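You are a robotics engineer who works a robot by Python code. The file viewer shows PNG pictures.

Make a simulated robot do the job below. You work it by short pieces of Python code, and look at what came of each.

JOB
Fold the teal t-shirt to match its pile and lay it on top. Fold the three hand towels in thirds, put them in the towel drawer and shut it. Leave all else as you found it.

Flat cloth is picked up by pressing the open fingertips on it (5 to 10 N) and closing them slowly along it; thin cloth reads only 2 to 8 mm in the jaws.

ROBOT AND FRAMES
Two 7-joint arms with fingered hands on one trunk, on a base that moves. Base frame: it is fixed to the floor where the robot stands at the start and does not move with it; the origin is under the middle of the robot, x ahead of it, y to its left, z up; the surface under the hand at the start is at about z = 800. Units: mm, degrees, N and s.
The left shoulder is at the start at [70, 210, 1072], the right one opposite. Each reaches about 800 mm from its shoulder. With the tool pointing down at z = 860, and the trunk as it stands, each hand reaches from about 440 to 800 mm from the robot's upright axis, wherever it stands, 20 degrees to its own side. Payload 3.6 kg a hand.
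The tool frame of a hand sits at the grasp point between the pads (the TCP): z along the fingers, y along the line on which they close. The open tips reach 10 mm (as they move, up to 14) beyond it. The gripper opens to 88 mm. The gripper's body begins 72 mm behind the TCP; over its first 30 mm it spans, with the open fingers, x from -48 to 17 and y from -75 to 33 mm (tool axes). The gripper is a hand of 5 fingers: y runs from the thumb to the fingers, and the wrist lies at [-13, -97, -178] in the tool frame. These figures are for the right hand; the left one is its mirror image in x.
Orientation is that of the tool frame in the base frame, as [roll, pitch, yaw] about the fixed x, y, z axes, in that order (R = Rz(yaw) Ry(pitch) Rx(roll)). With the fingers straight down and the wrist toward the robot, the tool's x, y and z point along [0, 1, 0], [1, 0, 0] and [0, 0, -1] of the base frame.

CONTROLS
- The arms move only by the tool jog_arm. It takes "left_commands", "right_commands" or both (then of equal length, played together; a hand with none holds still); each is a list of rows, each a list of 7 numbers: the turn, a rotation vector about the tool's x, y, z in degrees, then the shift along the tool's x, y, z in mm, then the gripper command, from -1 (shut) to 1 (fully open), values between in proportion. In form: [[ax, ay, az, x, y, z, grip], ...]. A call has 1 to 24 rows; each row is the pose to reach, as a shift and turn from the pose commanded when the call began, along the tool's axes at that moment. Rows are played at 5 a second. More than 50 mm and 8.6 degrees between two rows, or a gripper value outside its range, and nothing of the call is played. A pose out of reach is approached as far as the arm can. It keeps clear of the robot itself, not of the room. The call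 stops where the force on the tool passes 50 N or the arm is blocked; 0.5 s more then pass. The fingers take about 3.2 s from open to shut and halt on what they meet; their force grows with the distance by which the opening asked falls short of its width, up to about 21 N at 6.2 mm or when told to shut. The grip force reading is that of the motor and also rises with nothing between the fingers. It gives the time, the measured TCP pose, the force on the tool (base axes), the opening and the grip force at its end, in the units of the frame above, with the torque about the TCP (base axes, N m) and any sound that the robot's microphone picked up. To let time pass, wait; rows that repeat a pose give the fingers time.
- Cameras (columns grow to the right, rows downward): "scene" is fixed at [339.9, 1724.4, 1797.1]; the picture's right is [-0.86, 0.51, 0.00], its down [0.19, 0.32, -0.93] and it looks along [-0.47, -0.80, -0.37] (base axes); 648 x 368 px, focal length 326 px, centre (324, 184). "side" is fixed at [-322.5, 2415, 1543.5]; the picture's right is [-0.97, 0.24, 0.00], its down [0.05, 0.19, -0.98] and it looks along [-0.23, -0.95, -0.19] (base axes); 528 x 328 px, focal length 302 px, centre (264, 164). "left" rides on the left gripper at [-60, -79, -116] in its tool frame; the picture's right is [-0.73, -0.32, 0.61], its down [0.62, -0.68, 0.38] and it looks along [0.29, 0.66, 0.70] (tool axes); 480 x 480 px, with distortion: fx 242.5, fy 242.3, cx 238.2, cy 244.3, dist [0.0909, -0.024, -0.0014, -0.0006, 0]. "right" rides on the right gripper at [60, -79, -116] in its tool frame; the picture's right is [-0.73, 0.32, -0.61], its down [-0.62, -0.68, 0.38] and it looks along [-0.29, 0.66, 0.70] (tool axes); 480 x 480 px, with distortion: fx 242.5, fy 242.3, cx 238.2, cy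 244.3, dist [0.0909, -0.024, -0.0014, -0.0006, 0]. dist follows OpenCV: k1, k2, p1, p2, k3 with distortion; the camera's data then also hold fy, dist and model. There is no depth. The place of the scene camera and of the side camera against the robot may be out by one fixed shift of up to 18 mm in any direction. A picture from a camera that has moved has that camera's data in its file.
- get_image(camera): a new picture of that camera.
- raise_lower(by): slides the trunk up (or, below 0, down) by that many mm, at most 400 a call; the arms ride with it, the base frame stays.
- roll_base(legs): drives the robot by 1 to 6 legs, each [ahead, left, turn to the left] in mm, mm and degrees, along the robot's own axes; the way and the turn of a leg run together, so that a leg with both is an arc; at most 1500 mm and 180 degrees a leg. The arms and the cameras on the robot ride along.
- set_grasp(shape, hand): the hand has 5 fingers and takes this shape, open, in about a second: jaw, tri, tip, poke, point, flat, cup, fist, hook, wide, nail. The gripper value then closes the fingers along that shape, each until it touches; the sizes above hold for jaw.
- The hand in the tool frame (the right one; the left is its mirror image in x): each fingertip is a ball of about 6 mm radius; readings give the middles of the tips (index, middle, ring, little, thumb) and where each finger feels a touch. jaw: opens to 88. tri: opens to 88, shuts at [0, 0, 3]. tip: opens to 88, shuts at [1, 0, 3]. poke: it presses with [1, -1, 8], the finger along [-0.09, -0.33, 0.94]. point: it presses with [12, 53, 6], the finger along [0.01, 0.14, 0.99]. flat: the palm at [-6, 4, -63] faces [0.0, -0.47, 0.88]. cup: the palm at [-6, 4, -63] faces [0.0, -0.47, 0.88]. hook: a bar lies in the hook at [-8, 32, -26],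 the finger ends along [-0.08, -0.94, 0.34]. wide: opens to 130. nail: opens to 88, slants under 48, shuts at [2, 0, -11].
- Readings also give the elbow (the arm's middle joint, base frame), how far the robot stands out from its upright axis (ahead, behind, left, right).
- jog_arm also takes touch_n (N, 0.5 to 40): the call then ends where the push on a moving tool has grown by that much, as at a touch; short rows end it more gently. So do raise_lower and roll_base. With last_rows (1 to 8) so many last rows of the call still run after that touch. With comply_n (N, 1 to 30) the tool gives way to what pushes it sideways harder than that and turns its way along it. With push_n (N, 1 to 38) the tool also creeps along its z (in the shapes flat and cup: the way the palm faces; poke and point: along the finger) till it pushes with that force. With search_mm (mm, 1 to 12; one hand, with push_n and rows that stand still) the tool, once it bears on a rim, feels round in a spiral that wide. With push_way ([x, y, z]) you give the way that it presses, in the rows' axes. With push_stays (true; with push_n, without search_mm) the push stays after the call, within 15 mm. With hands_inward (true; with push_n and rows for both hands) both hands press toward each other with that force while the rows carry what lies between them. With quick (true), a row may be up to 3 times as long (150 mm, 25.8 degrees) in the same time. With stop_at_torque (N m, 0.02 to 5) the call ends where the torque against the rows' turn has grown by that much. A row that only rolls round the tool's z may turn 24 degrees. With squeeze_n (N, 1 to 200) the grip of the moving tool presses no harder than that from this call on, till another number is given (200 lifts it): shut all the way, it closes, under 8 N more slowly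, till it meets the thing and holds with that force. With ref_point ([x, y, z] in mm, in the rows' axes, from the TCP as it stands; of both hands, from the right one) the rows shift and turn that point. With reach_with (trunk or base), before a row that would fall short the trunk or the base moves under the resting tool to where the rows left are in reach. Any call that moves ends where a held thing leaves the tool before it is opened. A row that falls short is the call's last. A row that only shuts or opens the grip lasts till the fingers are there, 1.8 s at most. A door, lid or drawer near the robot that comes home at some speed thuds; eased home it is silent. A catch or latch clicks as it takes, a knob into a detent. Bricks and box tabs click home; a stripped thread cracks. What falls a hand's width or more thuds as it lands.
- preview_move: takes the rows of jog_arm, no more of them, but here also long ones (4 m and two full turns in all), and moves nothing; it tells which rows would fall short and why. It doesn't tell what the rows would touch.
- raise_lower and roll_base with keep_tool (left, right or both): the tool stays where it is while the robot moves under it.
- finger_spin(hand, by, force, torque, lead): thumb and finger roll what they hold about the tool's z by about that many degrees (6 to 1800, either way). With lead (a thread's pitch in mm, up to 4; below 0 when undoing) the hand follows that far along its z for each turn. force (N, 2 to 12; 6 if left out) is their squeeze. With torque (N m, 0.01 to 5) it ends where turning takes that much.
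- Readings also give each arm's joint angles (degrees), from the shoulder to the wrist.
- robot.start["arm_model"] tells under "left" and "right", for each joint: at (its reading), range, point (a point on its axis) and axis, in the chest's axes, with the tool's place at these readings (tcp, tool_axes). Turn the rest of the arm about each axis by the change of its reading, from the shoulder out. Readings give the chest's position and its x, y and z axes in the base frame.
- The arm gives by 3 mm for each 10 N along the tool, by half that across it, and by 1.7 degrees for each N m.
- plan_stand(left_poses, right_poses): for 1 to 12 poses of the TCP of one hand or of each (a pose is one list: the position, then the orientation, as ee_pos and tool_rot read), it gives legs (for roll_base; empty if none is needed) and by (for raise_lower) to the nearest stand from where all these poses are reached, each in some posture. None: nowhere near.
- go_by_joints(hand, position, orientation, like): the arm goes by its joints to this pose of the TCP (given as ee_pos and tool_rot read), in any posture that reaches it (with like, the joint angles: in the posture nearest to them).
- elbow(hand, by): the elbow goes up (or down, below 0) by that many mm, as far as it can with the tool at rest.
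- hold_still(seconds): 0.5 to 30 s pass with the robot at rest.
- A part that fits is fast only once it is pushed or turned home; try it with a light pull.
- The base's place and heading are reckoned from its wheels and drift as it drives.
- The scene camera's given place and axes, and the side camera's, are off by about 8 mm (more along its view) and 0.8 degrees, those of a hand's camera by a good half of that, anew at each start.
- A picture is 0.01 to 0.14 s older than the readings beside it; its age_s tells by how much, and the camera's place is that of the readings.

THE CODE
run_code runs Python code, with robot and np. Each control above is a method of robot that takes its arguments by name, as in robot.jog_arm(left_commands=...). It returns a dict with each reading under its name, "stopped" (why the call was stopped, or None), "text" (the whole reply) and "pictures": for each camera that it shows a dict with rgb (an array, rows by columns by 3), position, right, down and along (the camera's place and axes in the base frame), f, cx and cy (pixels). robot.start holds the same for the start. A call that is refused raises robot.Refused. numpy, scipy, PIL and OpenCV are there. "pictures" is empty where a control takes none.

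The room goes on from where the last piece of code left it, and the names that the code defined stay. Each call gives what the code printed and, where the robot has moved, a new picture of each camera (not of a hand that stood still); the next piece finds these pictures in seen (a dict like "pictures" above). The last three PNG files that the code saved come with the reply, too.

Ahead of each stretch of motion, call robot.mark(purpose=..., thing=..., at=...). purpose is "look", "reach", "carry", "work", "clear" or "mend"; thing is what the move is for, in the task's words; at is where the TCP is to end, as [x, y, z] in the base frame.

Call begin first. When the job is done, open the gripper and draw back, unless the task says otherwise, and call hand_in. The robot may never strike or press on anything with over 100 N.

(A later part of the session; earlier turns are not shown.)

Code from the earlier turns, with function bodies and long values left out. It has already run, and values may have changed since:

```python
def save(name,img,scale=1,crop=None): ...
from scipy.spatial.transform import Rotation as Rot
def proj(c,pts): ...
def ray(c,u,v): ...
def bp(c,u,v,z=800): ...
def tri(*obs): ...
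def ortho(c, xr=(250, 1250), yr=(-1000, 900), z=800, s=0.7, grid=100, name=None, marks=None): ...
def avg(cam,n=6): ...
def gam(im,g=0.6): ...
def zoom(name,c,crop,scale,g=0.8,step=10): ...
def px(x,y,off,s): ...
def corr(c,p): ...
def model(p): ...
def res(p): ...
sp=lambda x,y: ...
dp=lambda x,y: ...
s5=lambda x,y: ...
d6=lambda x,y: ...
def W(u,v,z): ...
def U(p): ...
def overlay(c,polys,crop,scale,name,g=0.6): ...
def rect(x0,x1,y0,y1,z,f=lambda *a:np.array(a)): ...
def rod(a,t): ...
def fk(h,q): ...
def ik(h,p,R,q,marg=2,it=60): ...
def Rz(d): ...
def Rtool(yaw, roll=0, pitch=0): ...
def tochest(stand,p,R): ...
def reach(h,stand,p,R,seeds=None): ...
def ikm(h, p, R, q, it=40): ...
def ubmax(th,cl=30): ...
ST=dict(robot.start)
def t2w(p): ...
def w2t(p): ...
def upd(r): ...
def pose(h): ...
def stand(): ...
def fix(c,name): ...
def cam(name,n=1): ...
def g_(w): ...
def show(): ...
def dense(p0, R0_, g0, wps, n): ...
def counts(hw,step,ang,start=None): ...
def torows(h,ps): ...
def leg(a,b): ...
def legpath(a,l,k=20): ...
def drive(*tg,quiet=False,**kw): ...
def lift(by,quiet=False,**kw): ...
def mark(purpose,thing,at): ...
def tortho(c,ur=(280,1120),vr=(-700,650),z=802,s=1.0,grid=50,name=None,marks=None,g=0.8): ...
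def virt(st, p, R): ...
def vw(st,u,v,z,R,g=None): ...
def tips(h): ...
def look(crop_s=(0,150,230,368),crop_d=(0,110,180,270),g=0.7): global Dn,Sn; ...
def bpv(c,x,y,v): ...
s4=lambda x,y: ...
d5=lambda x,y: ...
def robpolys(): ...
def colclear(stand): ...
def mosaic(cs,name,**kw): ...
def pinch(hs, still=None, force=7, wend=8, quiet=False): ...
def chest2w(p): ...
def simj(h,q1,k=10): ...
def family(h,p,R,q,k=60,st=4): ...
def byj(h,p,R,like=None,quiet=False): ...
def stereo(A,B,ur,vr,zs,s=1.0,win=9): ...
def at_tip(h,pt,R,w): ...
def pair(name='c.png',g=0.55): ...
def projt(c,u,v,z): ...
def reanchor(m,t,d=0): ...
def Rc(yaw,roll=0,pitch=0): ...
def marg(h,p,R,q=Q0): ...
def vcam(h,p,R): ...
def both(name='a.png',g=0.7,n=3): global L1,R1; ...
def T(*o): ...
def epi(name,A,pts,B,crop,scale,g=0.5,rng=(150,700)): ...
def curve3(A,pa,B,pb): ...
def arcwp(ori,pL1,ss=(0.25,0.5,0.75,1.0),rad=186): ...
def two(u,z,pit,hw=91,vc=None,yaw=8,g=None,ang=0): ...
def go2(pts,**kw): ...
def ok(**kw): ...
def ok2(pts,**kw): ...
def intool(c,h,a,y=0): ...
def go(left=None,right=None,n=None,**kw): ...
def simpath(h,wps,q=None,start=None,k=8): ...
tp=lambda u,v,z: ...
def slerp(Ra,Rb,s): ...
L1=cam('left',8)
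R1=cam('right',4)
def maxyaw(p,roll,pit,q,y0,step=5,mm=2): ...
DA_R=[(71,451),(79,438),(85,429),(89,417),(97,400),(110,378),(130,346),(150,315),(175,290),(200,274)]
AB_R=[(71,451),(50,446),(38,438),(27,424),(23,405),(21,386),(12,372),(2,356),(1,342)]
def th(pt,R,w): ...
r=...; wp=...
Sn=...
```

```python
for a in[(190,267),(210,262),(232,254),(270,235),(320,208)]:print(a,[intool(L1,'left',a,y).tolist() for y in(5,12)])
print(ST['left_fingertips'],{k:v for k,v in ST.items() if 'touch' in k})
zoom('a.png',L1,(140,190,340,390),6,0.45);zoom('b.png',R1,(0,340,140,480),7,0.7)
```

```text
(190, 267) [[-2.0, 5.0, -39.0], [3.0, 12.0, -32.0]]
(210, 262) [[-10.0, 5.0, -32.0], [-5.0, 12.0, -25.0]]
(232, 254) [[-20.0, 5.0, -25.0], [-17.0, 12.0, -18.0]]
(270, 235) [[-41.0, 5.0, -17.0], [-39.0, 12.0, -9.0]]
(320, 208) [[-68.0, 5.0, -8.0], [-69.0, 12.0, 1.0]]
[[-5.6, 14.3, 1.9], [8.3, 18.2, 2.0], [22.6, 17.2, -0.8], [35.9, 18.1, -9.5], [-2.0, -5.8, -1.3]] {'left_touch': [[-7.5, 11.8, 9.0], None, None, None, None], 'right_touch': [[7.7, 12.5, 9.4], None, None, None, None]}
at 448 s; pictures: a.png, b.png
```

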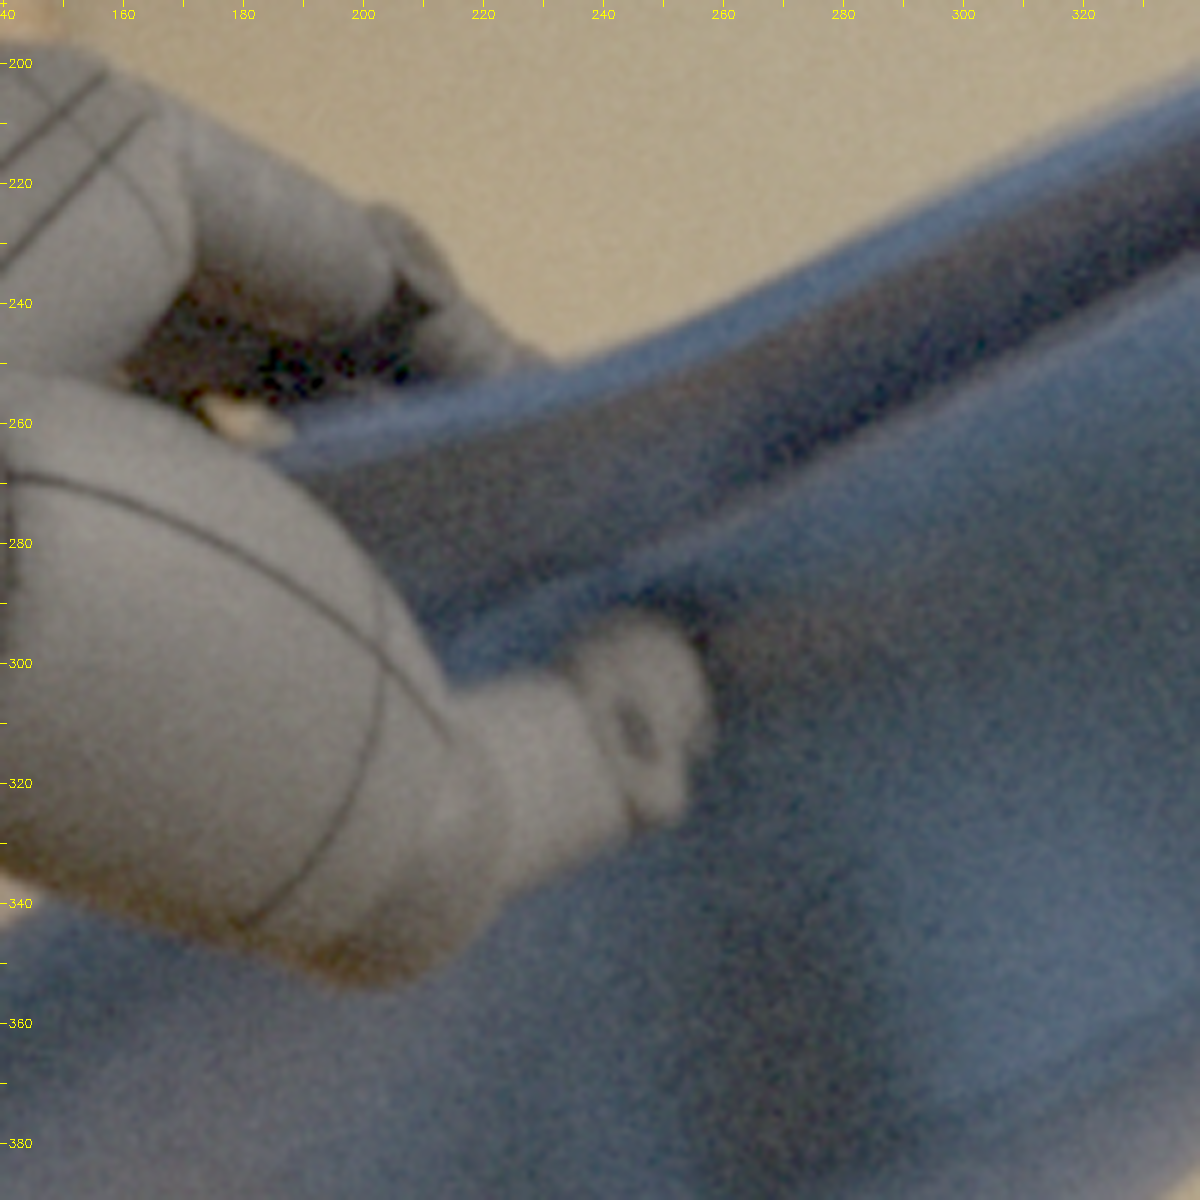

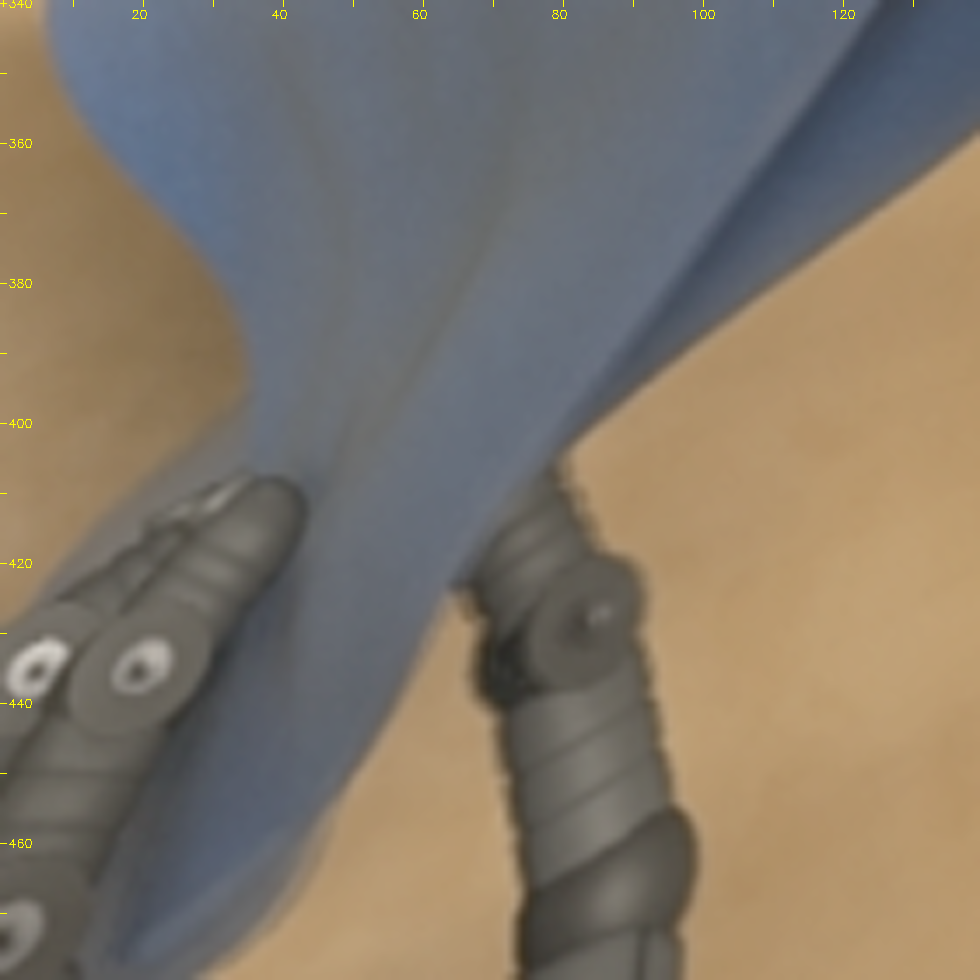

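```python
p,R=pose('left')
mark('mend','blue hand towel',p)
go(left=[(p+R@np.array([0,5,-5.]),None,g_(23)),(p+R@np.array([0,7,-5.]),None,-1),(None,None,-1)],n=[1,2,3])
both('c.png',0.5,2);print(ST['left_fingertips'])
```

```text
t 450.5 stopped None stand [ 126.4 -488.6    0.2 1221.4]
left [ 691.5 -462.6 1102.5] yaw 78 z [0.98, -0.2, 0.0] F [3.2 0.9 0. ] w 7.3 gf 21.2 q [24, -4, -46, 106, -67, -81, 145]
right [ 726.1 -516.5 1308.6] yaw -43 z [0.13, -0.12, -0.98] F [-0.5 -0.3 -1.2] w 0.0 gf 21.1 q [145, -15, -146, 55, 124, -81, 84]
[[-4.8, 10.0, 3.5], [9.3, 9.8, 2.7], [22.4, 5.8, 0.8], [35.6, 6.1, -10.1], [-1.1, -5.5, 0.9]]
at 451 s; pictures: scene, left, side, c.png
```

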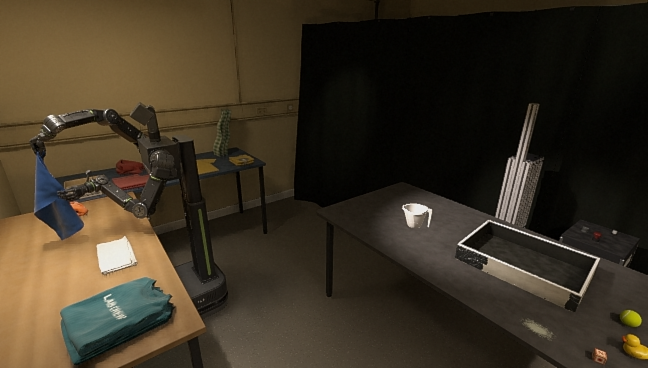

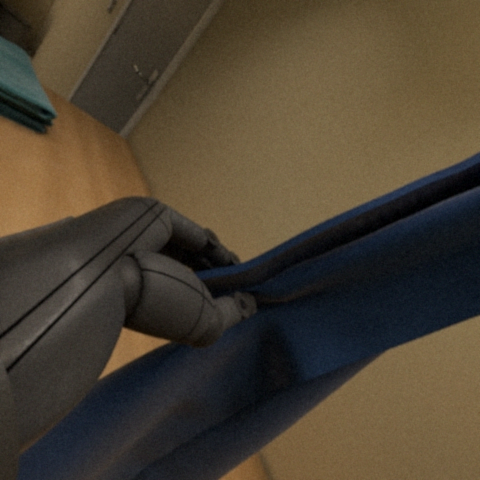

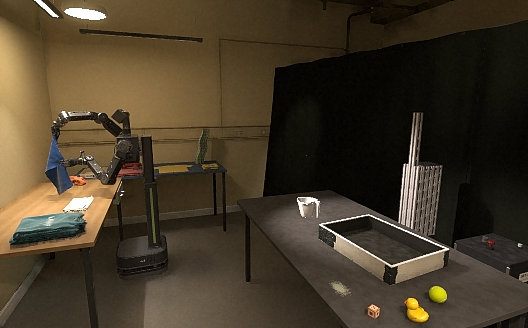

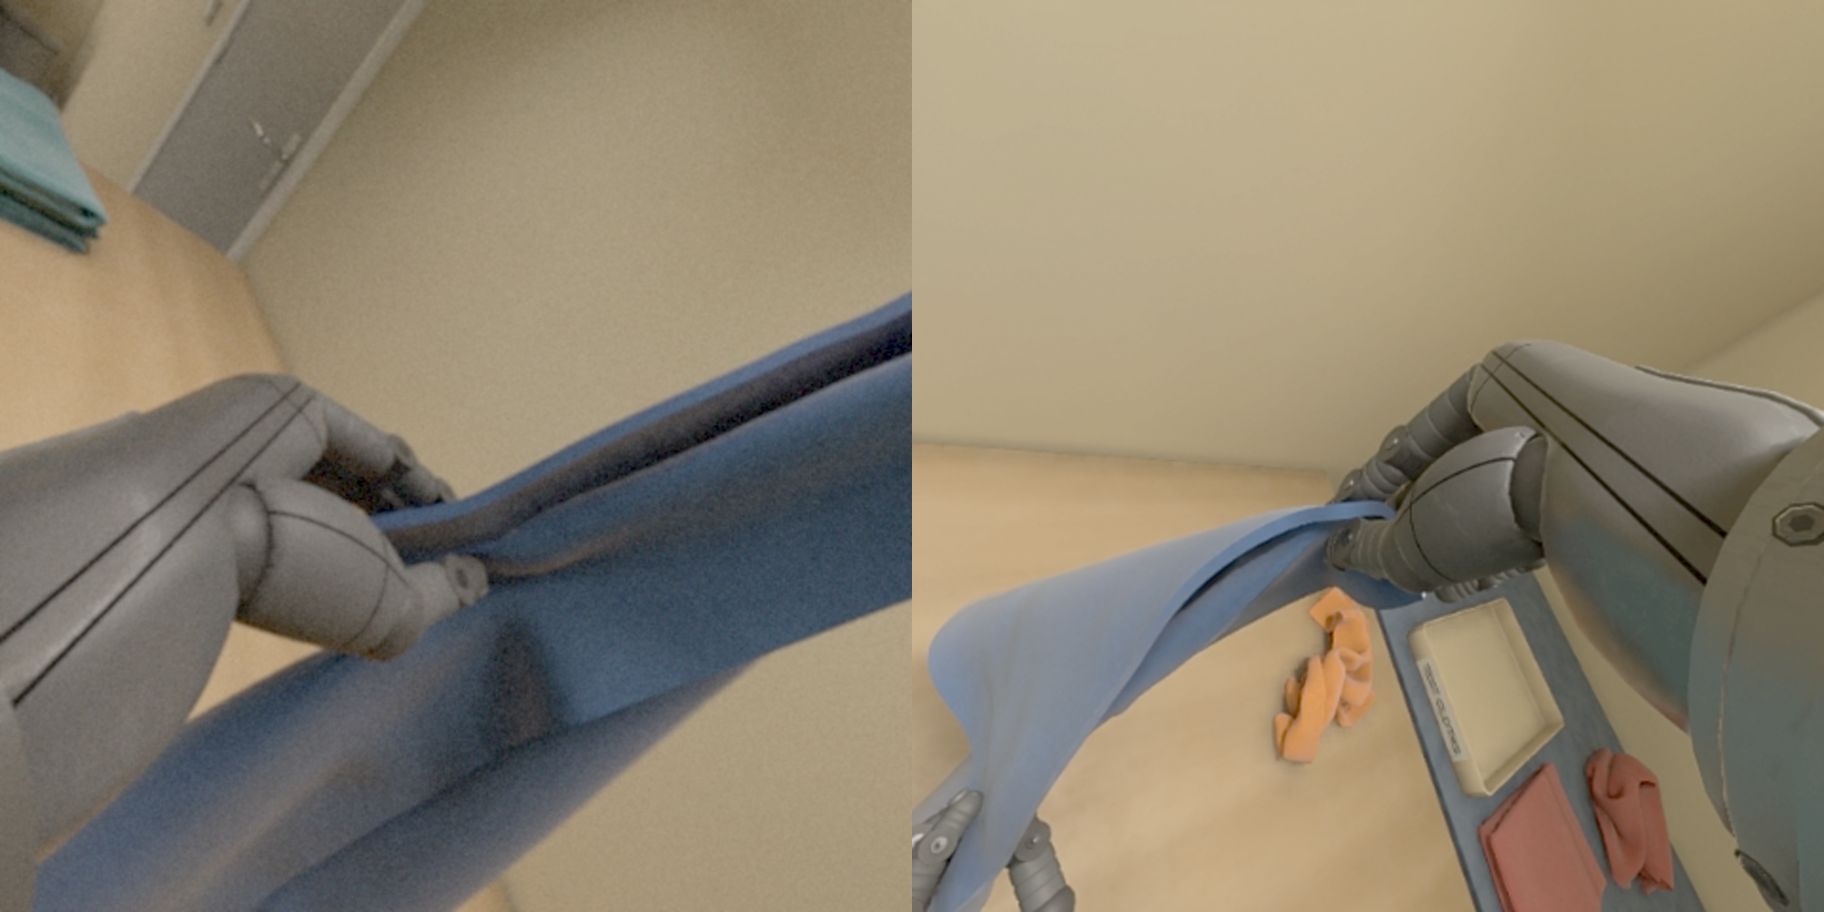

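```python
for a in[(200,274),(220,272),(245,266),(270,253)]:print(a,[intool(L1,'left',a,y).tolist() for y in(0,5)])
p,R=pose('left')
mark('mend','blue hand towel',p)
go(left=[(p+R@np.array([0,6,-1.]),None,g_(26)),(p+R@np.array([0,10,-8.]),None,g_(28)),(p+R@np.array([0,22,-9.]),None,g_(28))],n=[4,2,3])
both('c.png',0.5,2);print(ST['left_fingertips'])
```

```text
(200, 274) [[-4.0, 0.0, -35.0], [-0.0, 5.0, -30.0]]
(220, 272) [[-10.0, 0.0, -26.0], [-7.0, 5.0, -21.0]]
(245, 266) [[-20.0, 0.0, -17.0], [-18.0, 5.0, -10.0]]
(270, 253) [[-34.0, 0.0, -12.0], [-33.0, 5.0, -5.0]]
t 453.6 stopped None stand [ 126.4 -488.6    0.2 1221.2]
left [ 687.2 -439.4 1102.4] yaw 78 z [0.98, -0.21, -0.0] F [3.1 1.9 0.6] w 27.7 gf 0.1 q [21, -1, -43, 110, -66, -79, 143]
right [ 726.  -516.3 1308.8] yaw -43 z [0.13, -0.12, -0.98] F [-0.4 -0.6 -0.8] w 0.0 gf 20.9 q [145, -15, -146, 55, 124, -81, 84]
[[-5.3, 19.5, 3.7], [9.0, 19.9, 2.9], [22.9, 20.9, 0.2], [36.2, 22.5, -10.2], [0.1, -21.3, 1.4]]
at 454 s; pictures: scene, left, side, c.png
```

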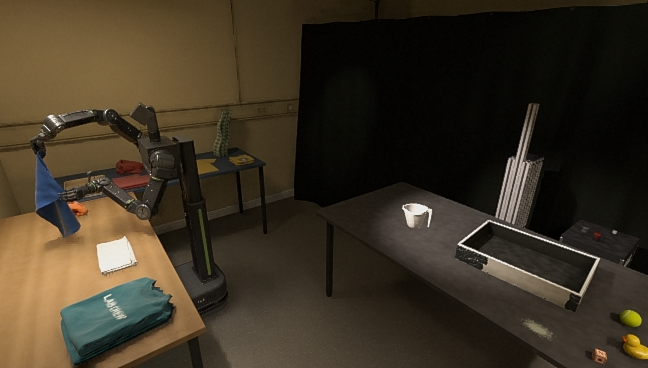

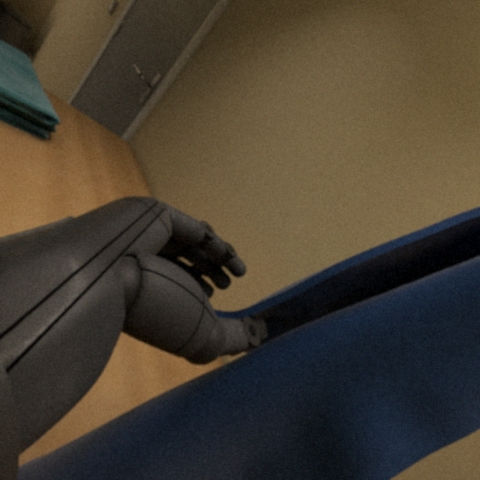

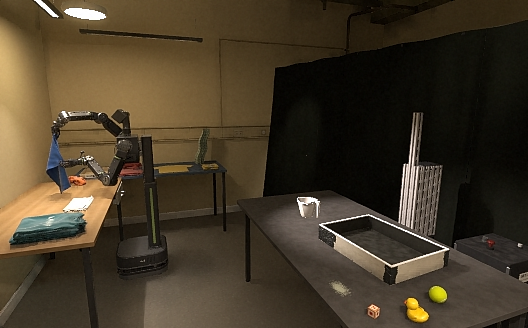

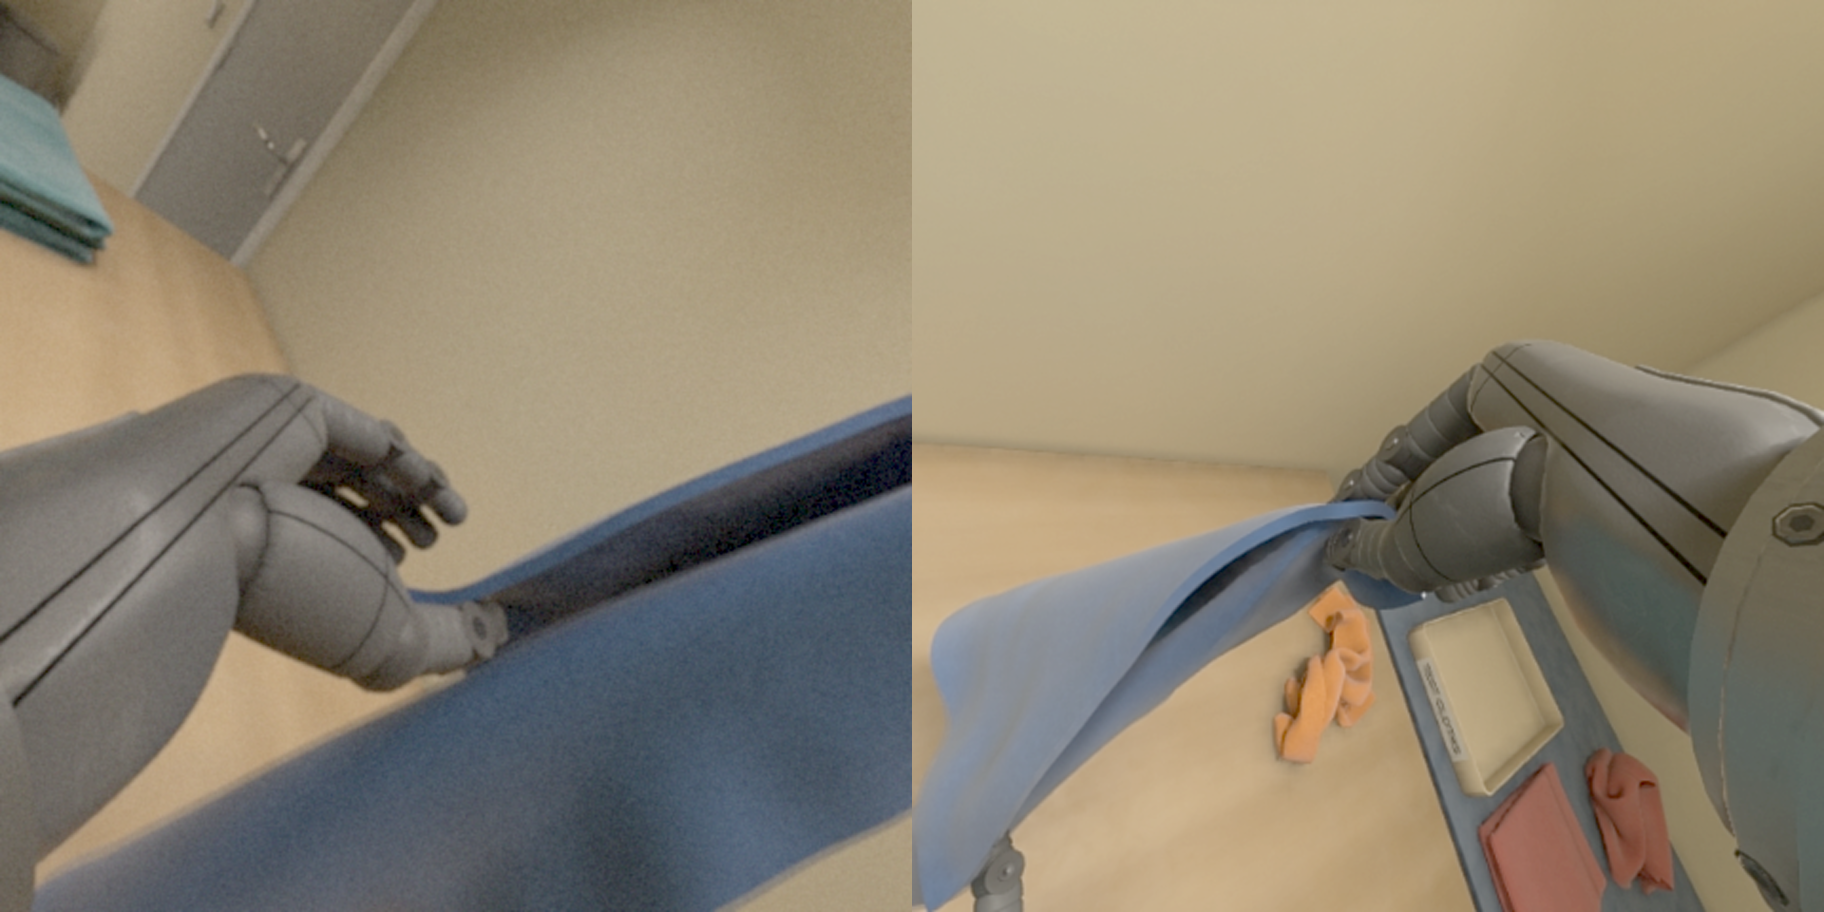

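```python
for a in[(218,314),(235,315),(255,309),(280,299)]:print(a,[intool(L1,'left',a,y).tolist() for y in(-14,-10)])
p,R=pose('left')
mark('mend','blue hand towel',p)
go(left=[(p+R@np.array([0,-4,2.]),None,g_(12)),(p+R@np.array([0,-6,2.]),None,-1),(None,None,-1)],n=[3,1,3])
both('c.png',0.5,2);print(ST['left_fingertips'])
```

```text
(218, 314) [[5.0, -14.0, -18.0], [9.0, -10.0, -12.0]]
(235, 315) [[2.0, -14.0, -7.0], [6.0, -10.0, -0.0]]
(255, 309) [[-7.0, -14.0, 1.0], [-3.0, -10.0, 8.0]]
(280, 299) [[-20.0, -14.0, 9.0], [-17.0, -10.0, 17.0]]
t 456.6 stopped None stand [ 126.4 -488.6    0.2 1221.2]
left [ 688.4 -445.8 1102. ] yaw 78 z [0.98, -0.21, -0.0] F [3.1 1.9 0.1] w 0.0 gf 20.7 q [22, -2, -44, 109, -66, -79, 144]
right [ 726.1 -516.4 1308.7] yaw -43 z [0.13, -0.12, -0.98] F [-0.2 -0.3 -0.9] w 0.0 gf 20.9 q [145, -15, -146, 55, 124, -81, 84]
[[-5.3, 1.9, 2.7], [7.7, 1.7, 3.6], [23.1, -0.9, -0.4], [35.6, -0.1, -10.0], [-0.1, -8.9, 2.8]]
at 457 s; pictures: scene, left, side, c.png
```

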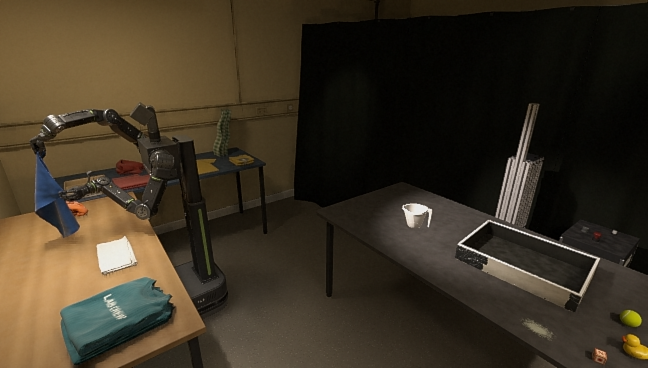

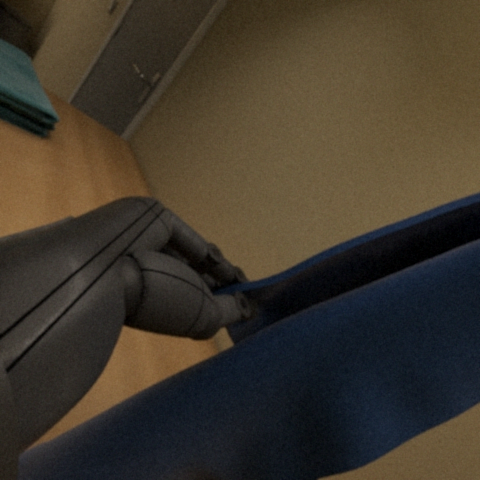

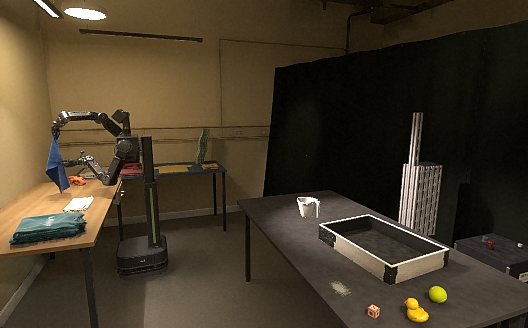

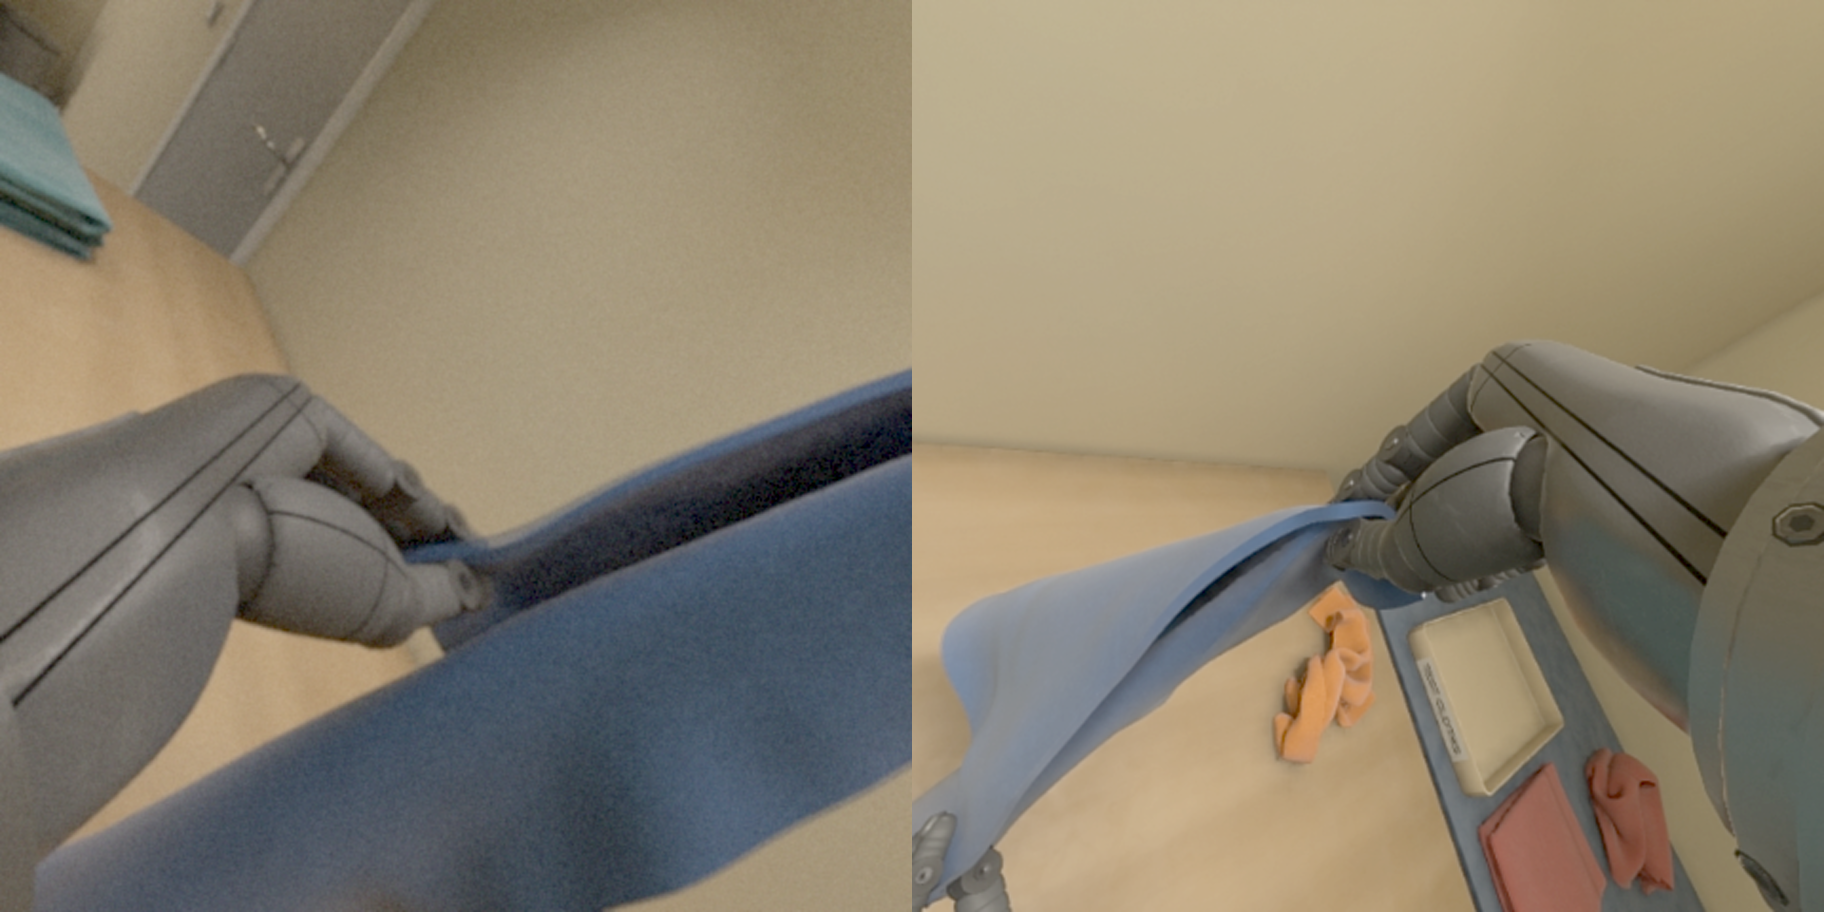

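```python
def swing(hold,pend,Rend_h,Rend_o,dend,s1,ts=(0.2,0.4,0.6,0.8,1.0),fo=lambda t:t,fh=lambda t:min(1,t*1.4),mid=None):
    o='left' if hold=='right' else 'right'
    ph,Rh=pose(hold);po,Ro=pose(o);d0=po-ph;s0=np.linalg.norm(d0);d0/=s0
    ax=np.cross(d0,dend);an=np.arctan2(np.linalg.norm(ax),d0@dend);ax/=np.linalg.norm(ax)
    H=[];O=[]
    for t in ts:
        p=ph+(pend-ph)*t;d=Rot.from_rotvec(ax*an*t).apply(d0)
        H.append((p,slerp(Rh,Rend_h,fh(t)),None));O.append((p+d*(s0+(s1-s0)*t),slerp(Ro,Rend_o,fo(t)),None))
    return {hold:H,o:O}
vc=stand()[1]
wp=swing('right',W(790,vc-113,1300),Rtool(0,0,-20),Rtool(0,0,-20),W(0,1,0),226)
for a,b in zip(wp['left'],wp['right']):print(U(a[0]).round(),U(b[0]).round())
simpath('left',wp['left']);print(ok(**wp))
```

```text
[ 705. -413. 1123.] [ 739. -533. 1307.]
[ 724. -387. 1156.] [ 752. -551. 1305.]
[ 745. -371. 1198.] [ 764. -568. 1303.]
[ 767. -366. 1247.] [ 777. -585. 1302.]
[ 790. -376. 1300.] [ 790. -602. 1300.]
0 [ 27.   7. -39. 117. -46. -77. 118.] err 0 m 4
1 [ 36.  14. -33. 120. -22. -80.  93.] err 0 m 1
2 [ 40. -16.  -4. 115. -19. -80.  34.] err 0 m 1
3 [ 44. -22.   2. 112. -21. -80.  23.] err 4 m 1
left hand would fall short: row 10, 11, 12, 13, 14, 15 (row 10: the arm would meet the robot's body; short by 17.0 mm and 6.0 degrees; the last pose is in reach with the trunk moved by 50.0 mm; with reach_with the robot looks for a place from which the rows are in reach)
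False
at 457 s; pictures: scene, side
```

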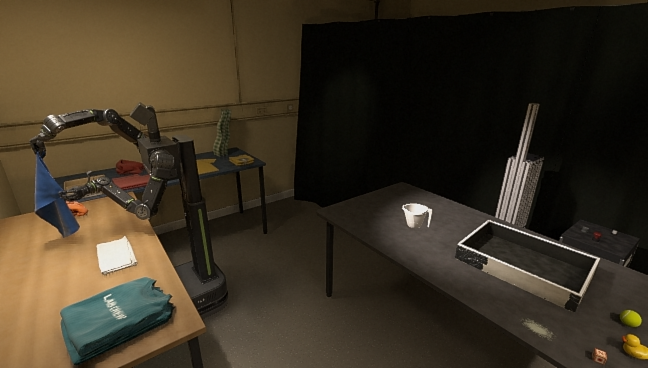

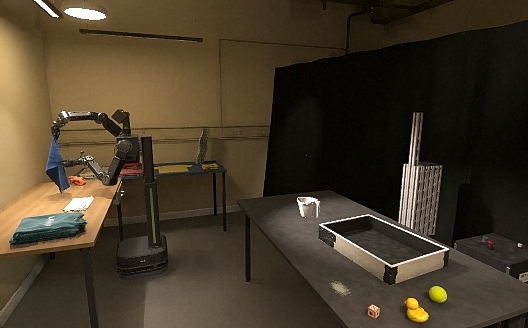

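```python
for seq in ([(45,-80,0),(15,-66,0),(-8,-45,-8),(-10,-20,-15),(0,0,-20)],[(42,-80,0),(5,-68,0),(-22,-48,-8),(-22,-22,-15),(0,0,-20)]):
    w2=dict(right=wp['right'],left=[(a[0],Rtool(*s),None) for a,s in zip(wp['left'],seq)])
    simpath('left',w2['left']);r=ok(**w2);print(r)
    if r:break
```

```text
0 [ 27.  21. -31. 123.  -9. -63. 121.] err 0 m 18
1 [ 49.  42. -36. 109.  54. -50.  87.] err 0 m 31
2 [ 69.  40. -42.  91.  76. -63.  51.] err 0 m 18
3 [ 85.  34. -51.  87.  63. -74.  44.] err 0 m 7
4 [104.  26. -71.  78.  53. -80.  49.] err 0 m 1
True
at 457 s; pictures: scene, side
```

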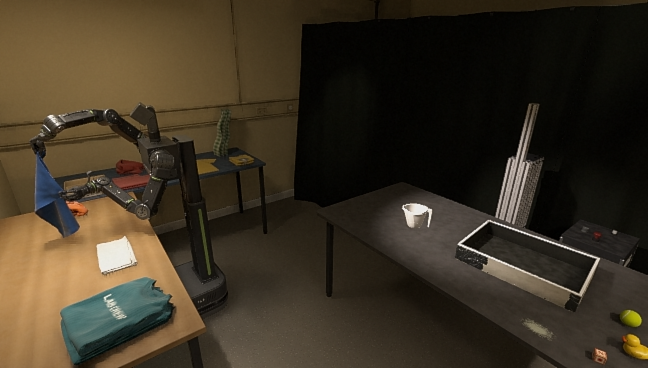

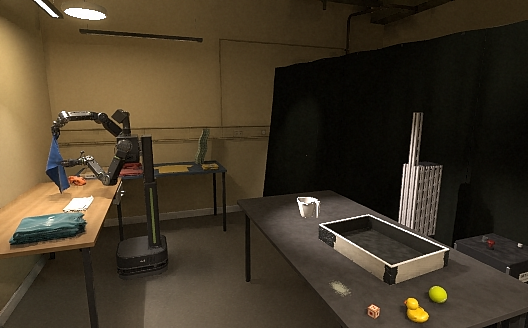

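```python
mark('work','blue hand towel',w2['left'][-1][0])
go(**w2,n=[5,5,5,5,4])
both('c.png',0.6,1);look(crop_s=(0,110,200,330))
print(np.linalg.norm(pose('left')[0]-pose('right')[0]))
```

```text
t 463.0 stopped None stand [ 126.4 -488.6    0.2 1220.8]
left [ 789.5 -374.9 1300.7] yaw -0 z [0.35, 0.0, -0.94] F [ 0.7  1.  -0.6] w 0.0 gf 21.0 q [112, 29, -83, 81, 60, -75, 53]
right [ 790.  -601.7 1299.5] yaw -0 z [0.34, 0.01, -0.94] F [-0.1 -0.1 -0.7] w 0.0 gf 21.8 q [138, 23, -125, 80, 87, -50, 62]
226.8219125216962
at 465 s; pictures: scene, right, left, side, c.png, a.png, b.png
```

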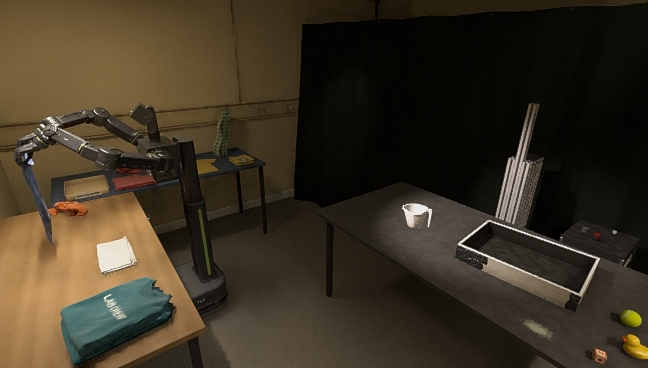

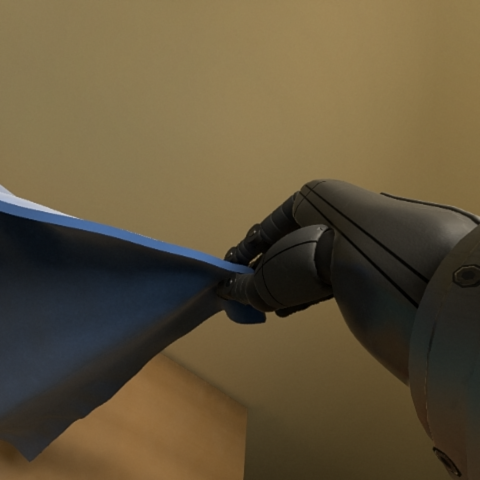

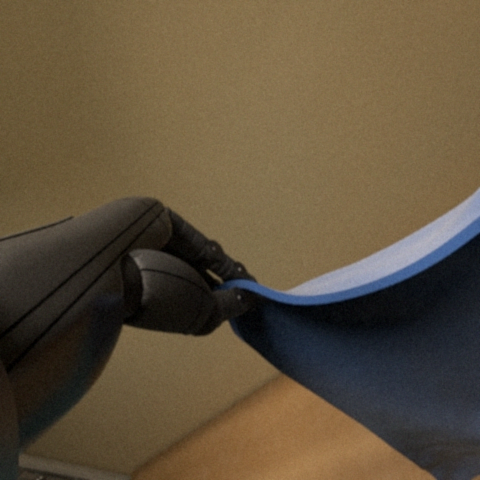

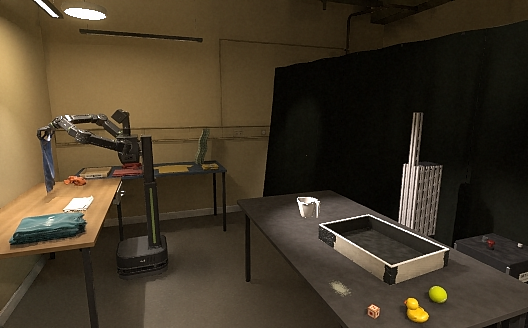

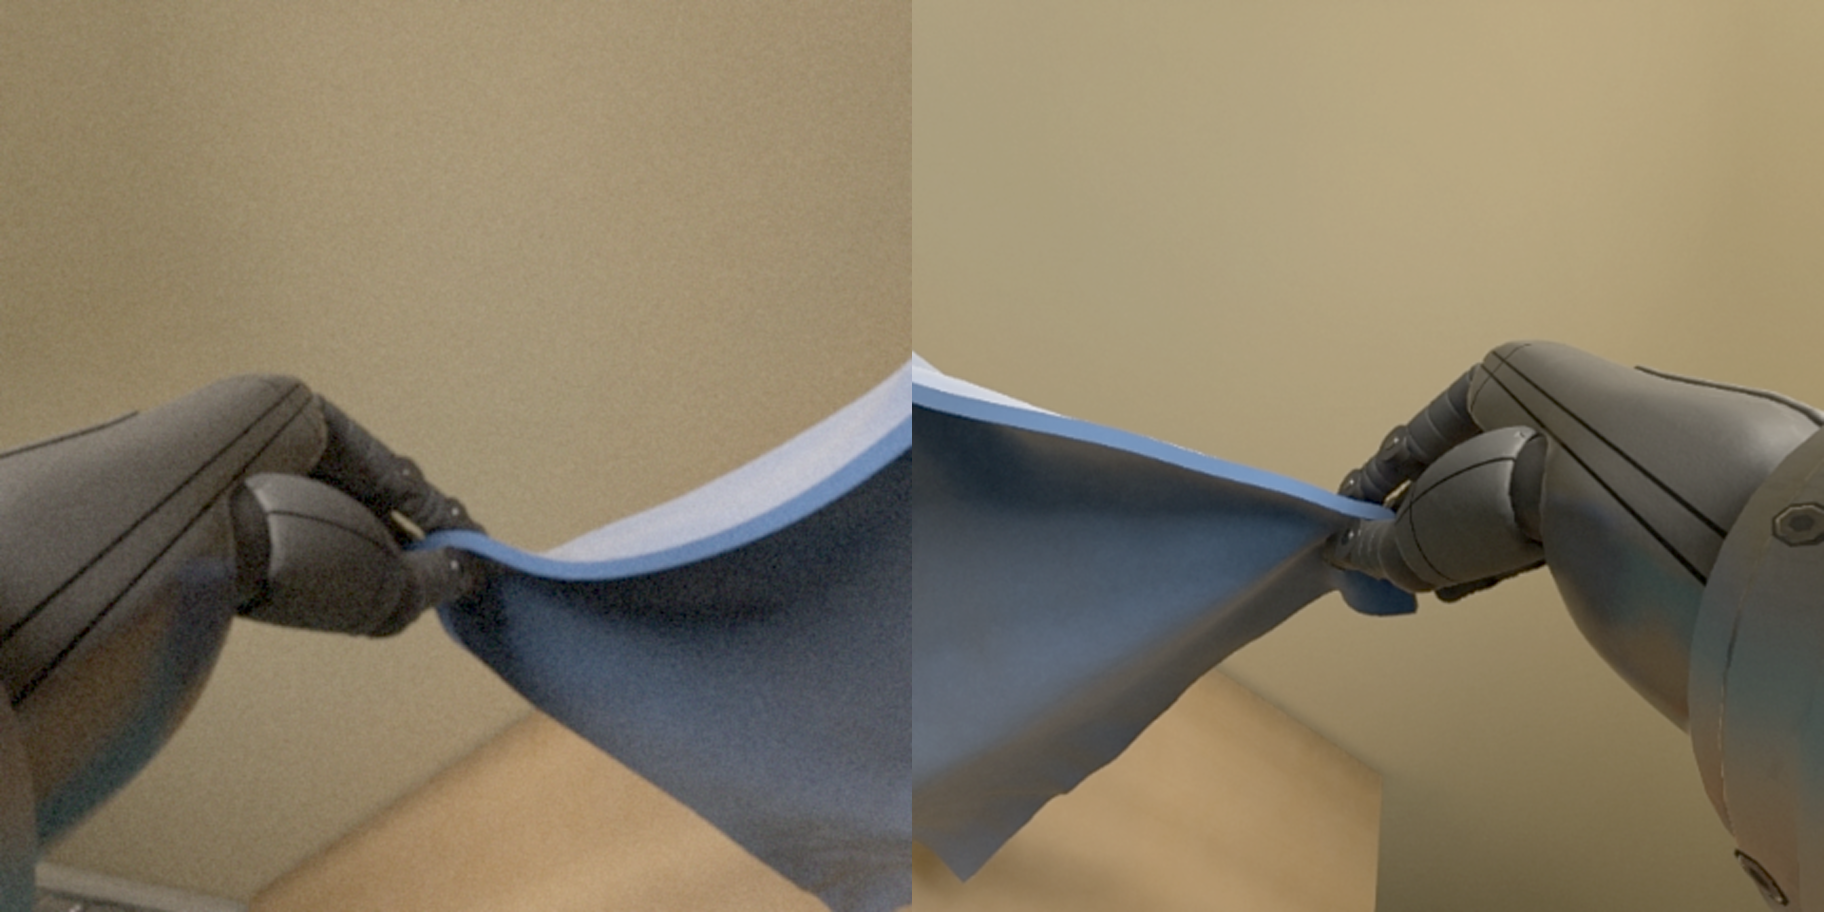

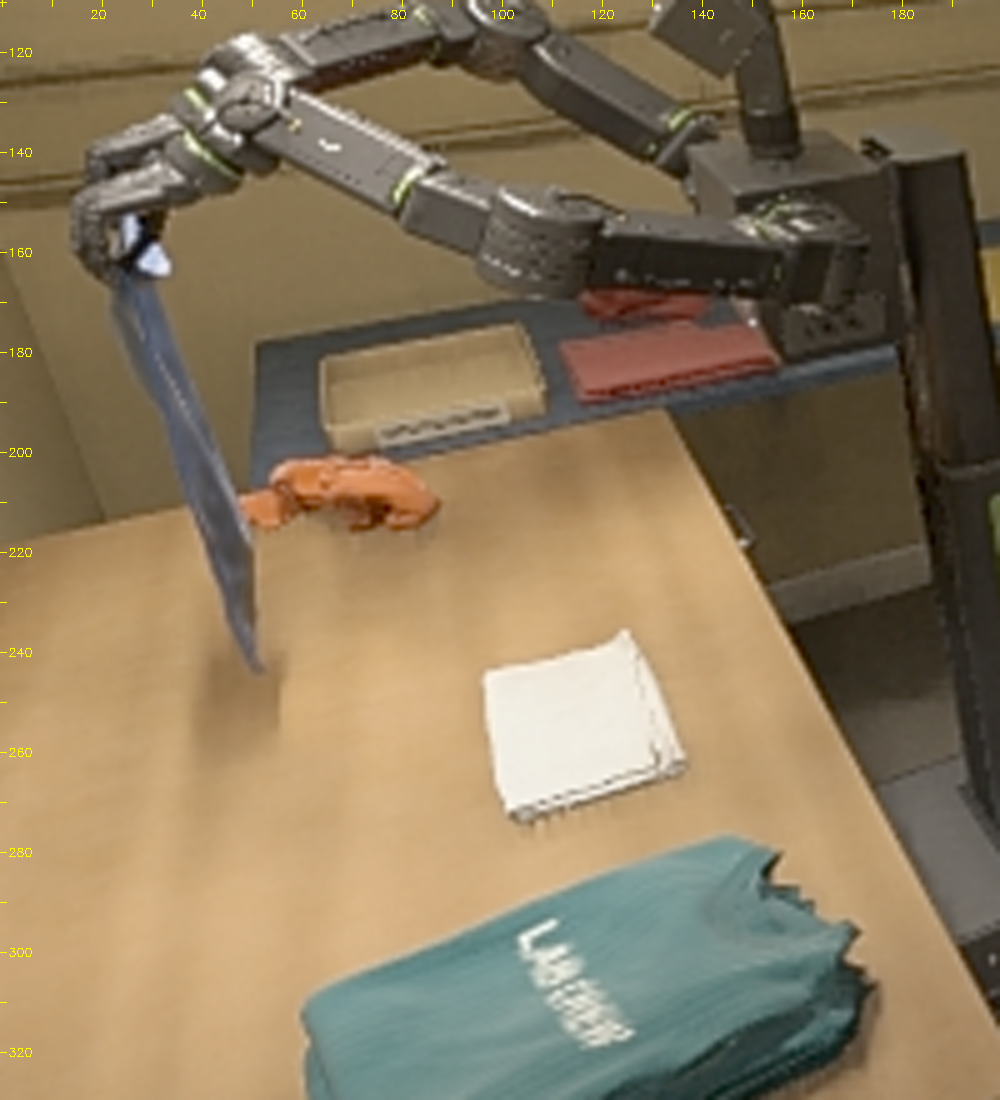

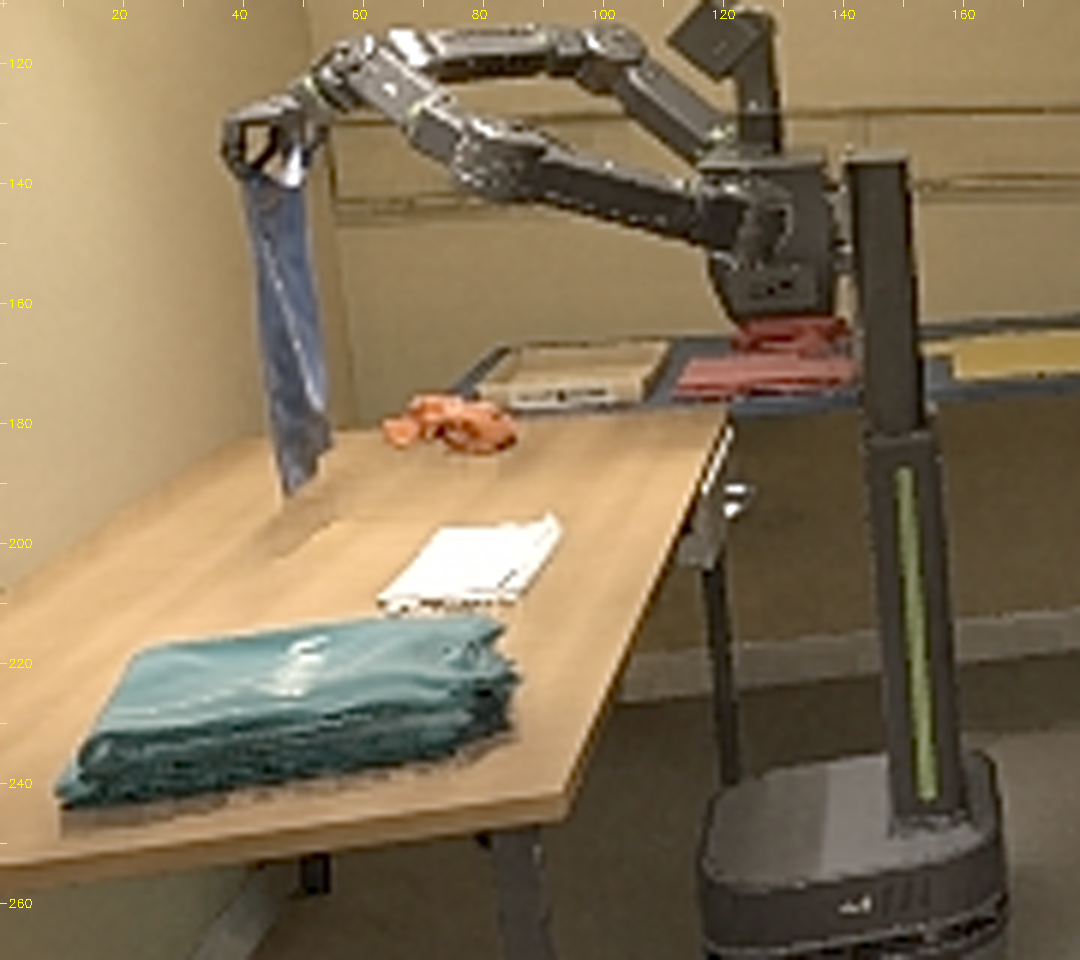

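```python
ub,vc=stand()[:2]
HW=119
pts=[two(ub+770,1295,-32,HW,vc,0)]
mark('work','blue hand towel',pts[0][0][0])
if ok2(pts):
    go2(pts,n=[10])
    both('c.png',0.6,1);look(crop_s=(0,110,200,330))
```

```text
t 468.1 stopped None stand [ 126.4 -488.6    0.2 1221.6]
left [ 896.4 -369.8 1294.6] yaw 0 z [0.53, -0.0, -0.85] F [ 1.1  0.4 -0.7] w 0.0 gf 21.1 q [106, 20, -85, 57, 51, -54, 48]
right [ 896.3 -608.  1295.4] yaw 0 z [0.53, -0.0, -0.85] F [-0.5  0.2 -0.4] w 0.0 gf 21.0 q [123, 15, -122, 56, 74, -39, 59]
at 470 s; pictures: scene, right, left, side, c.png, a.png, b.png
```

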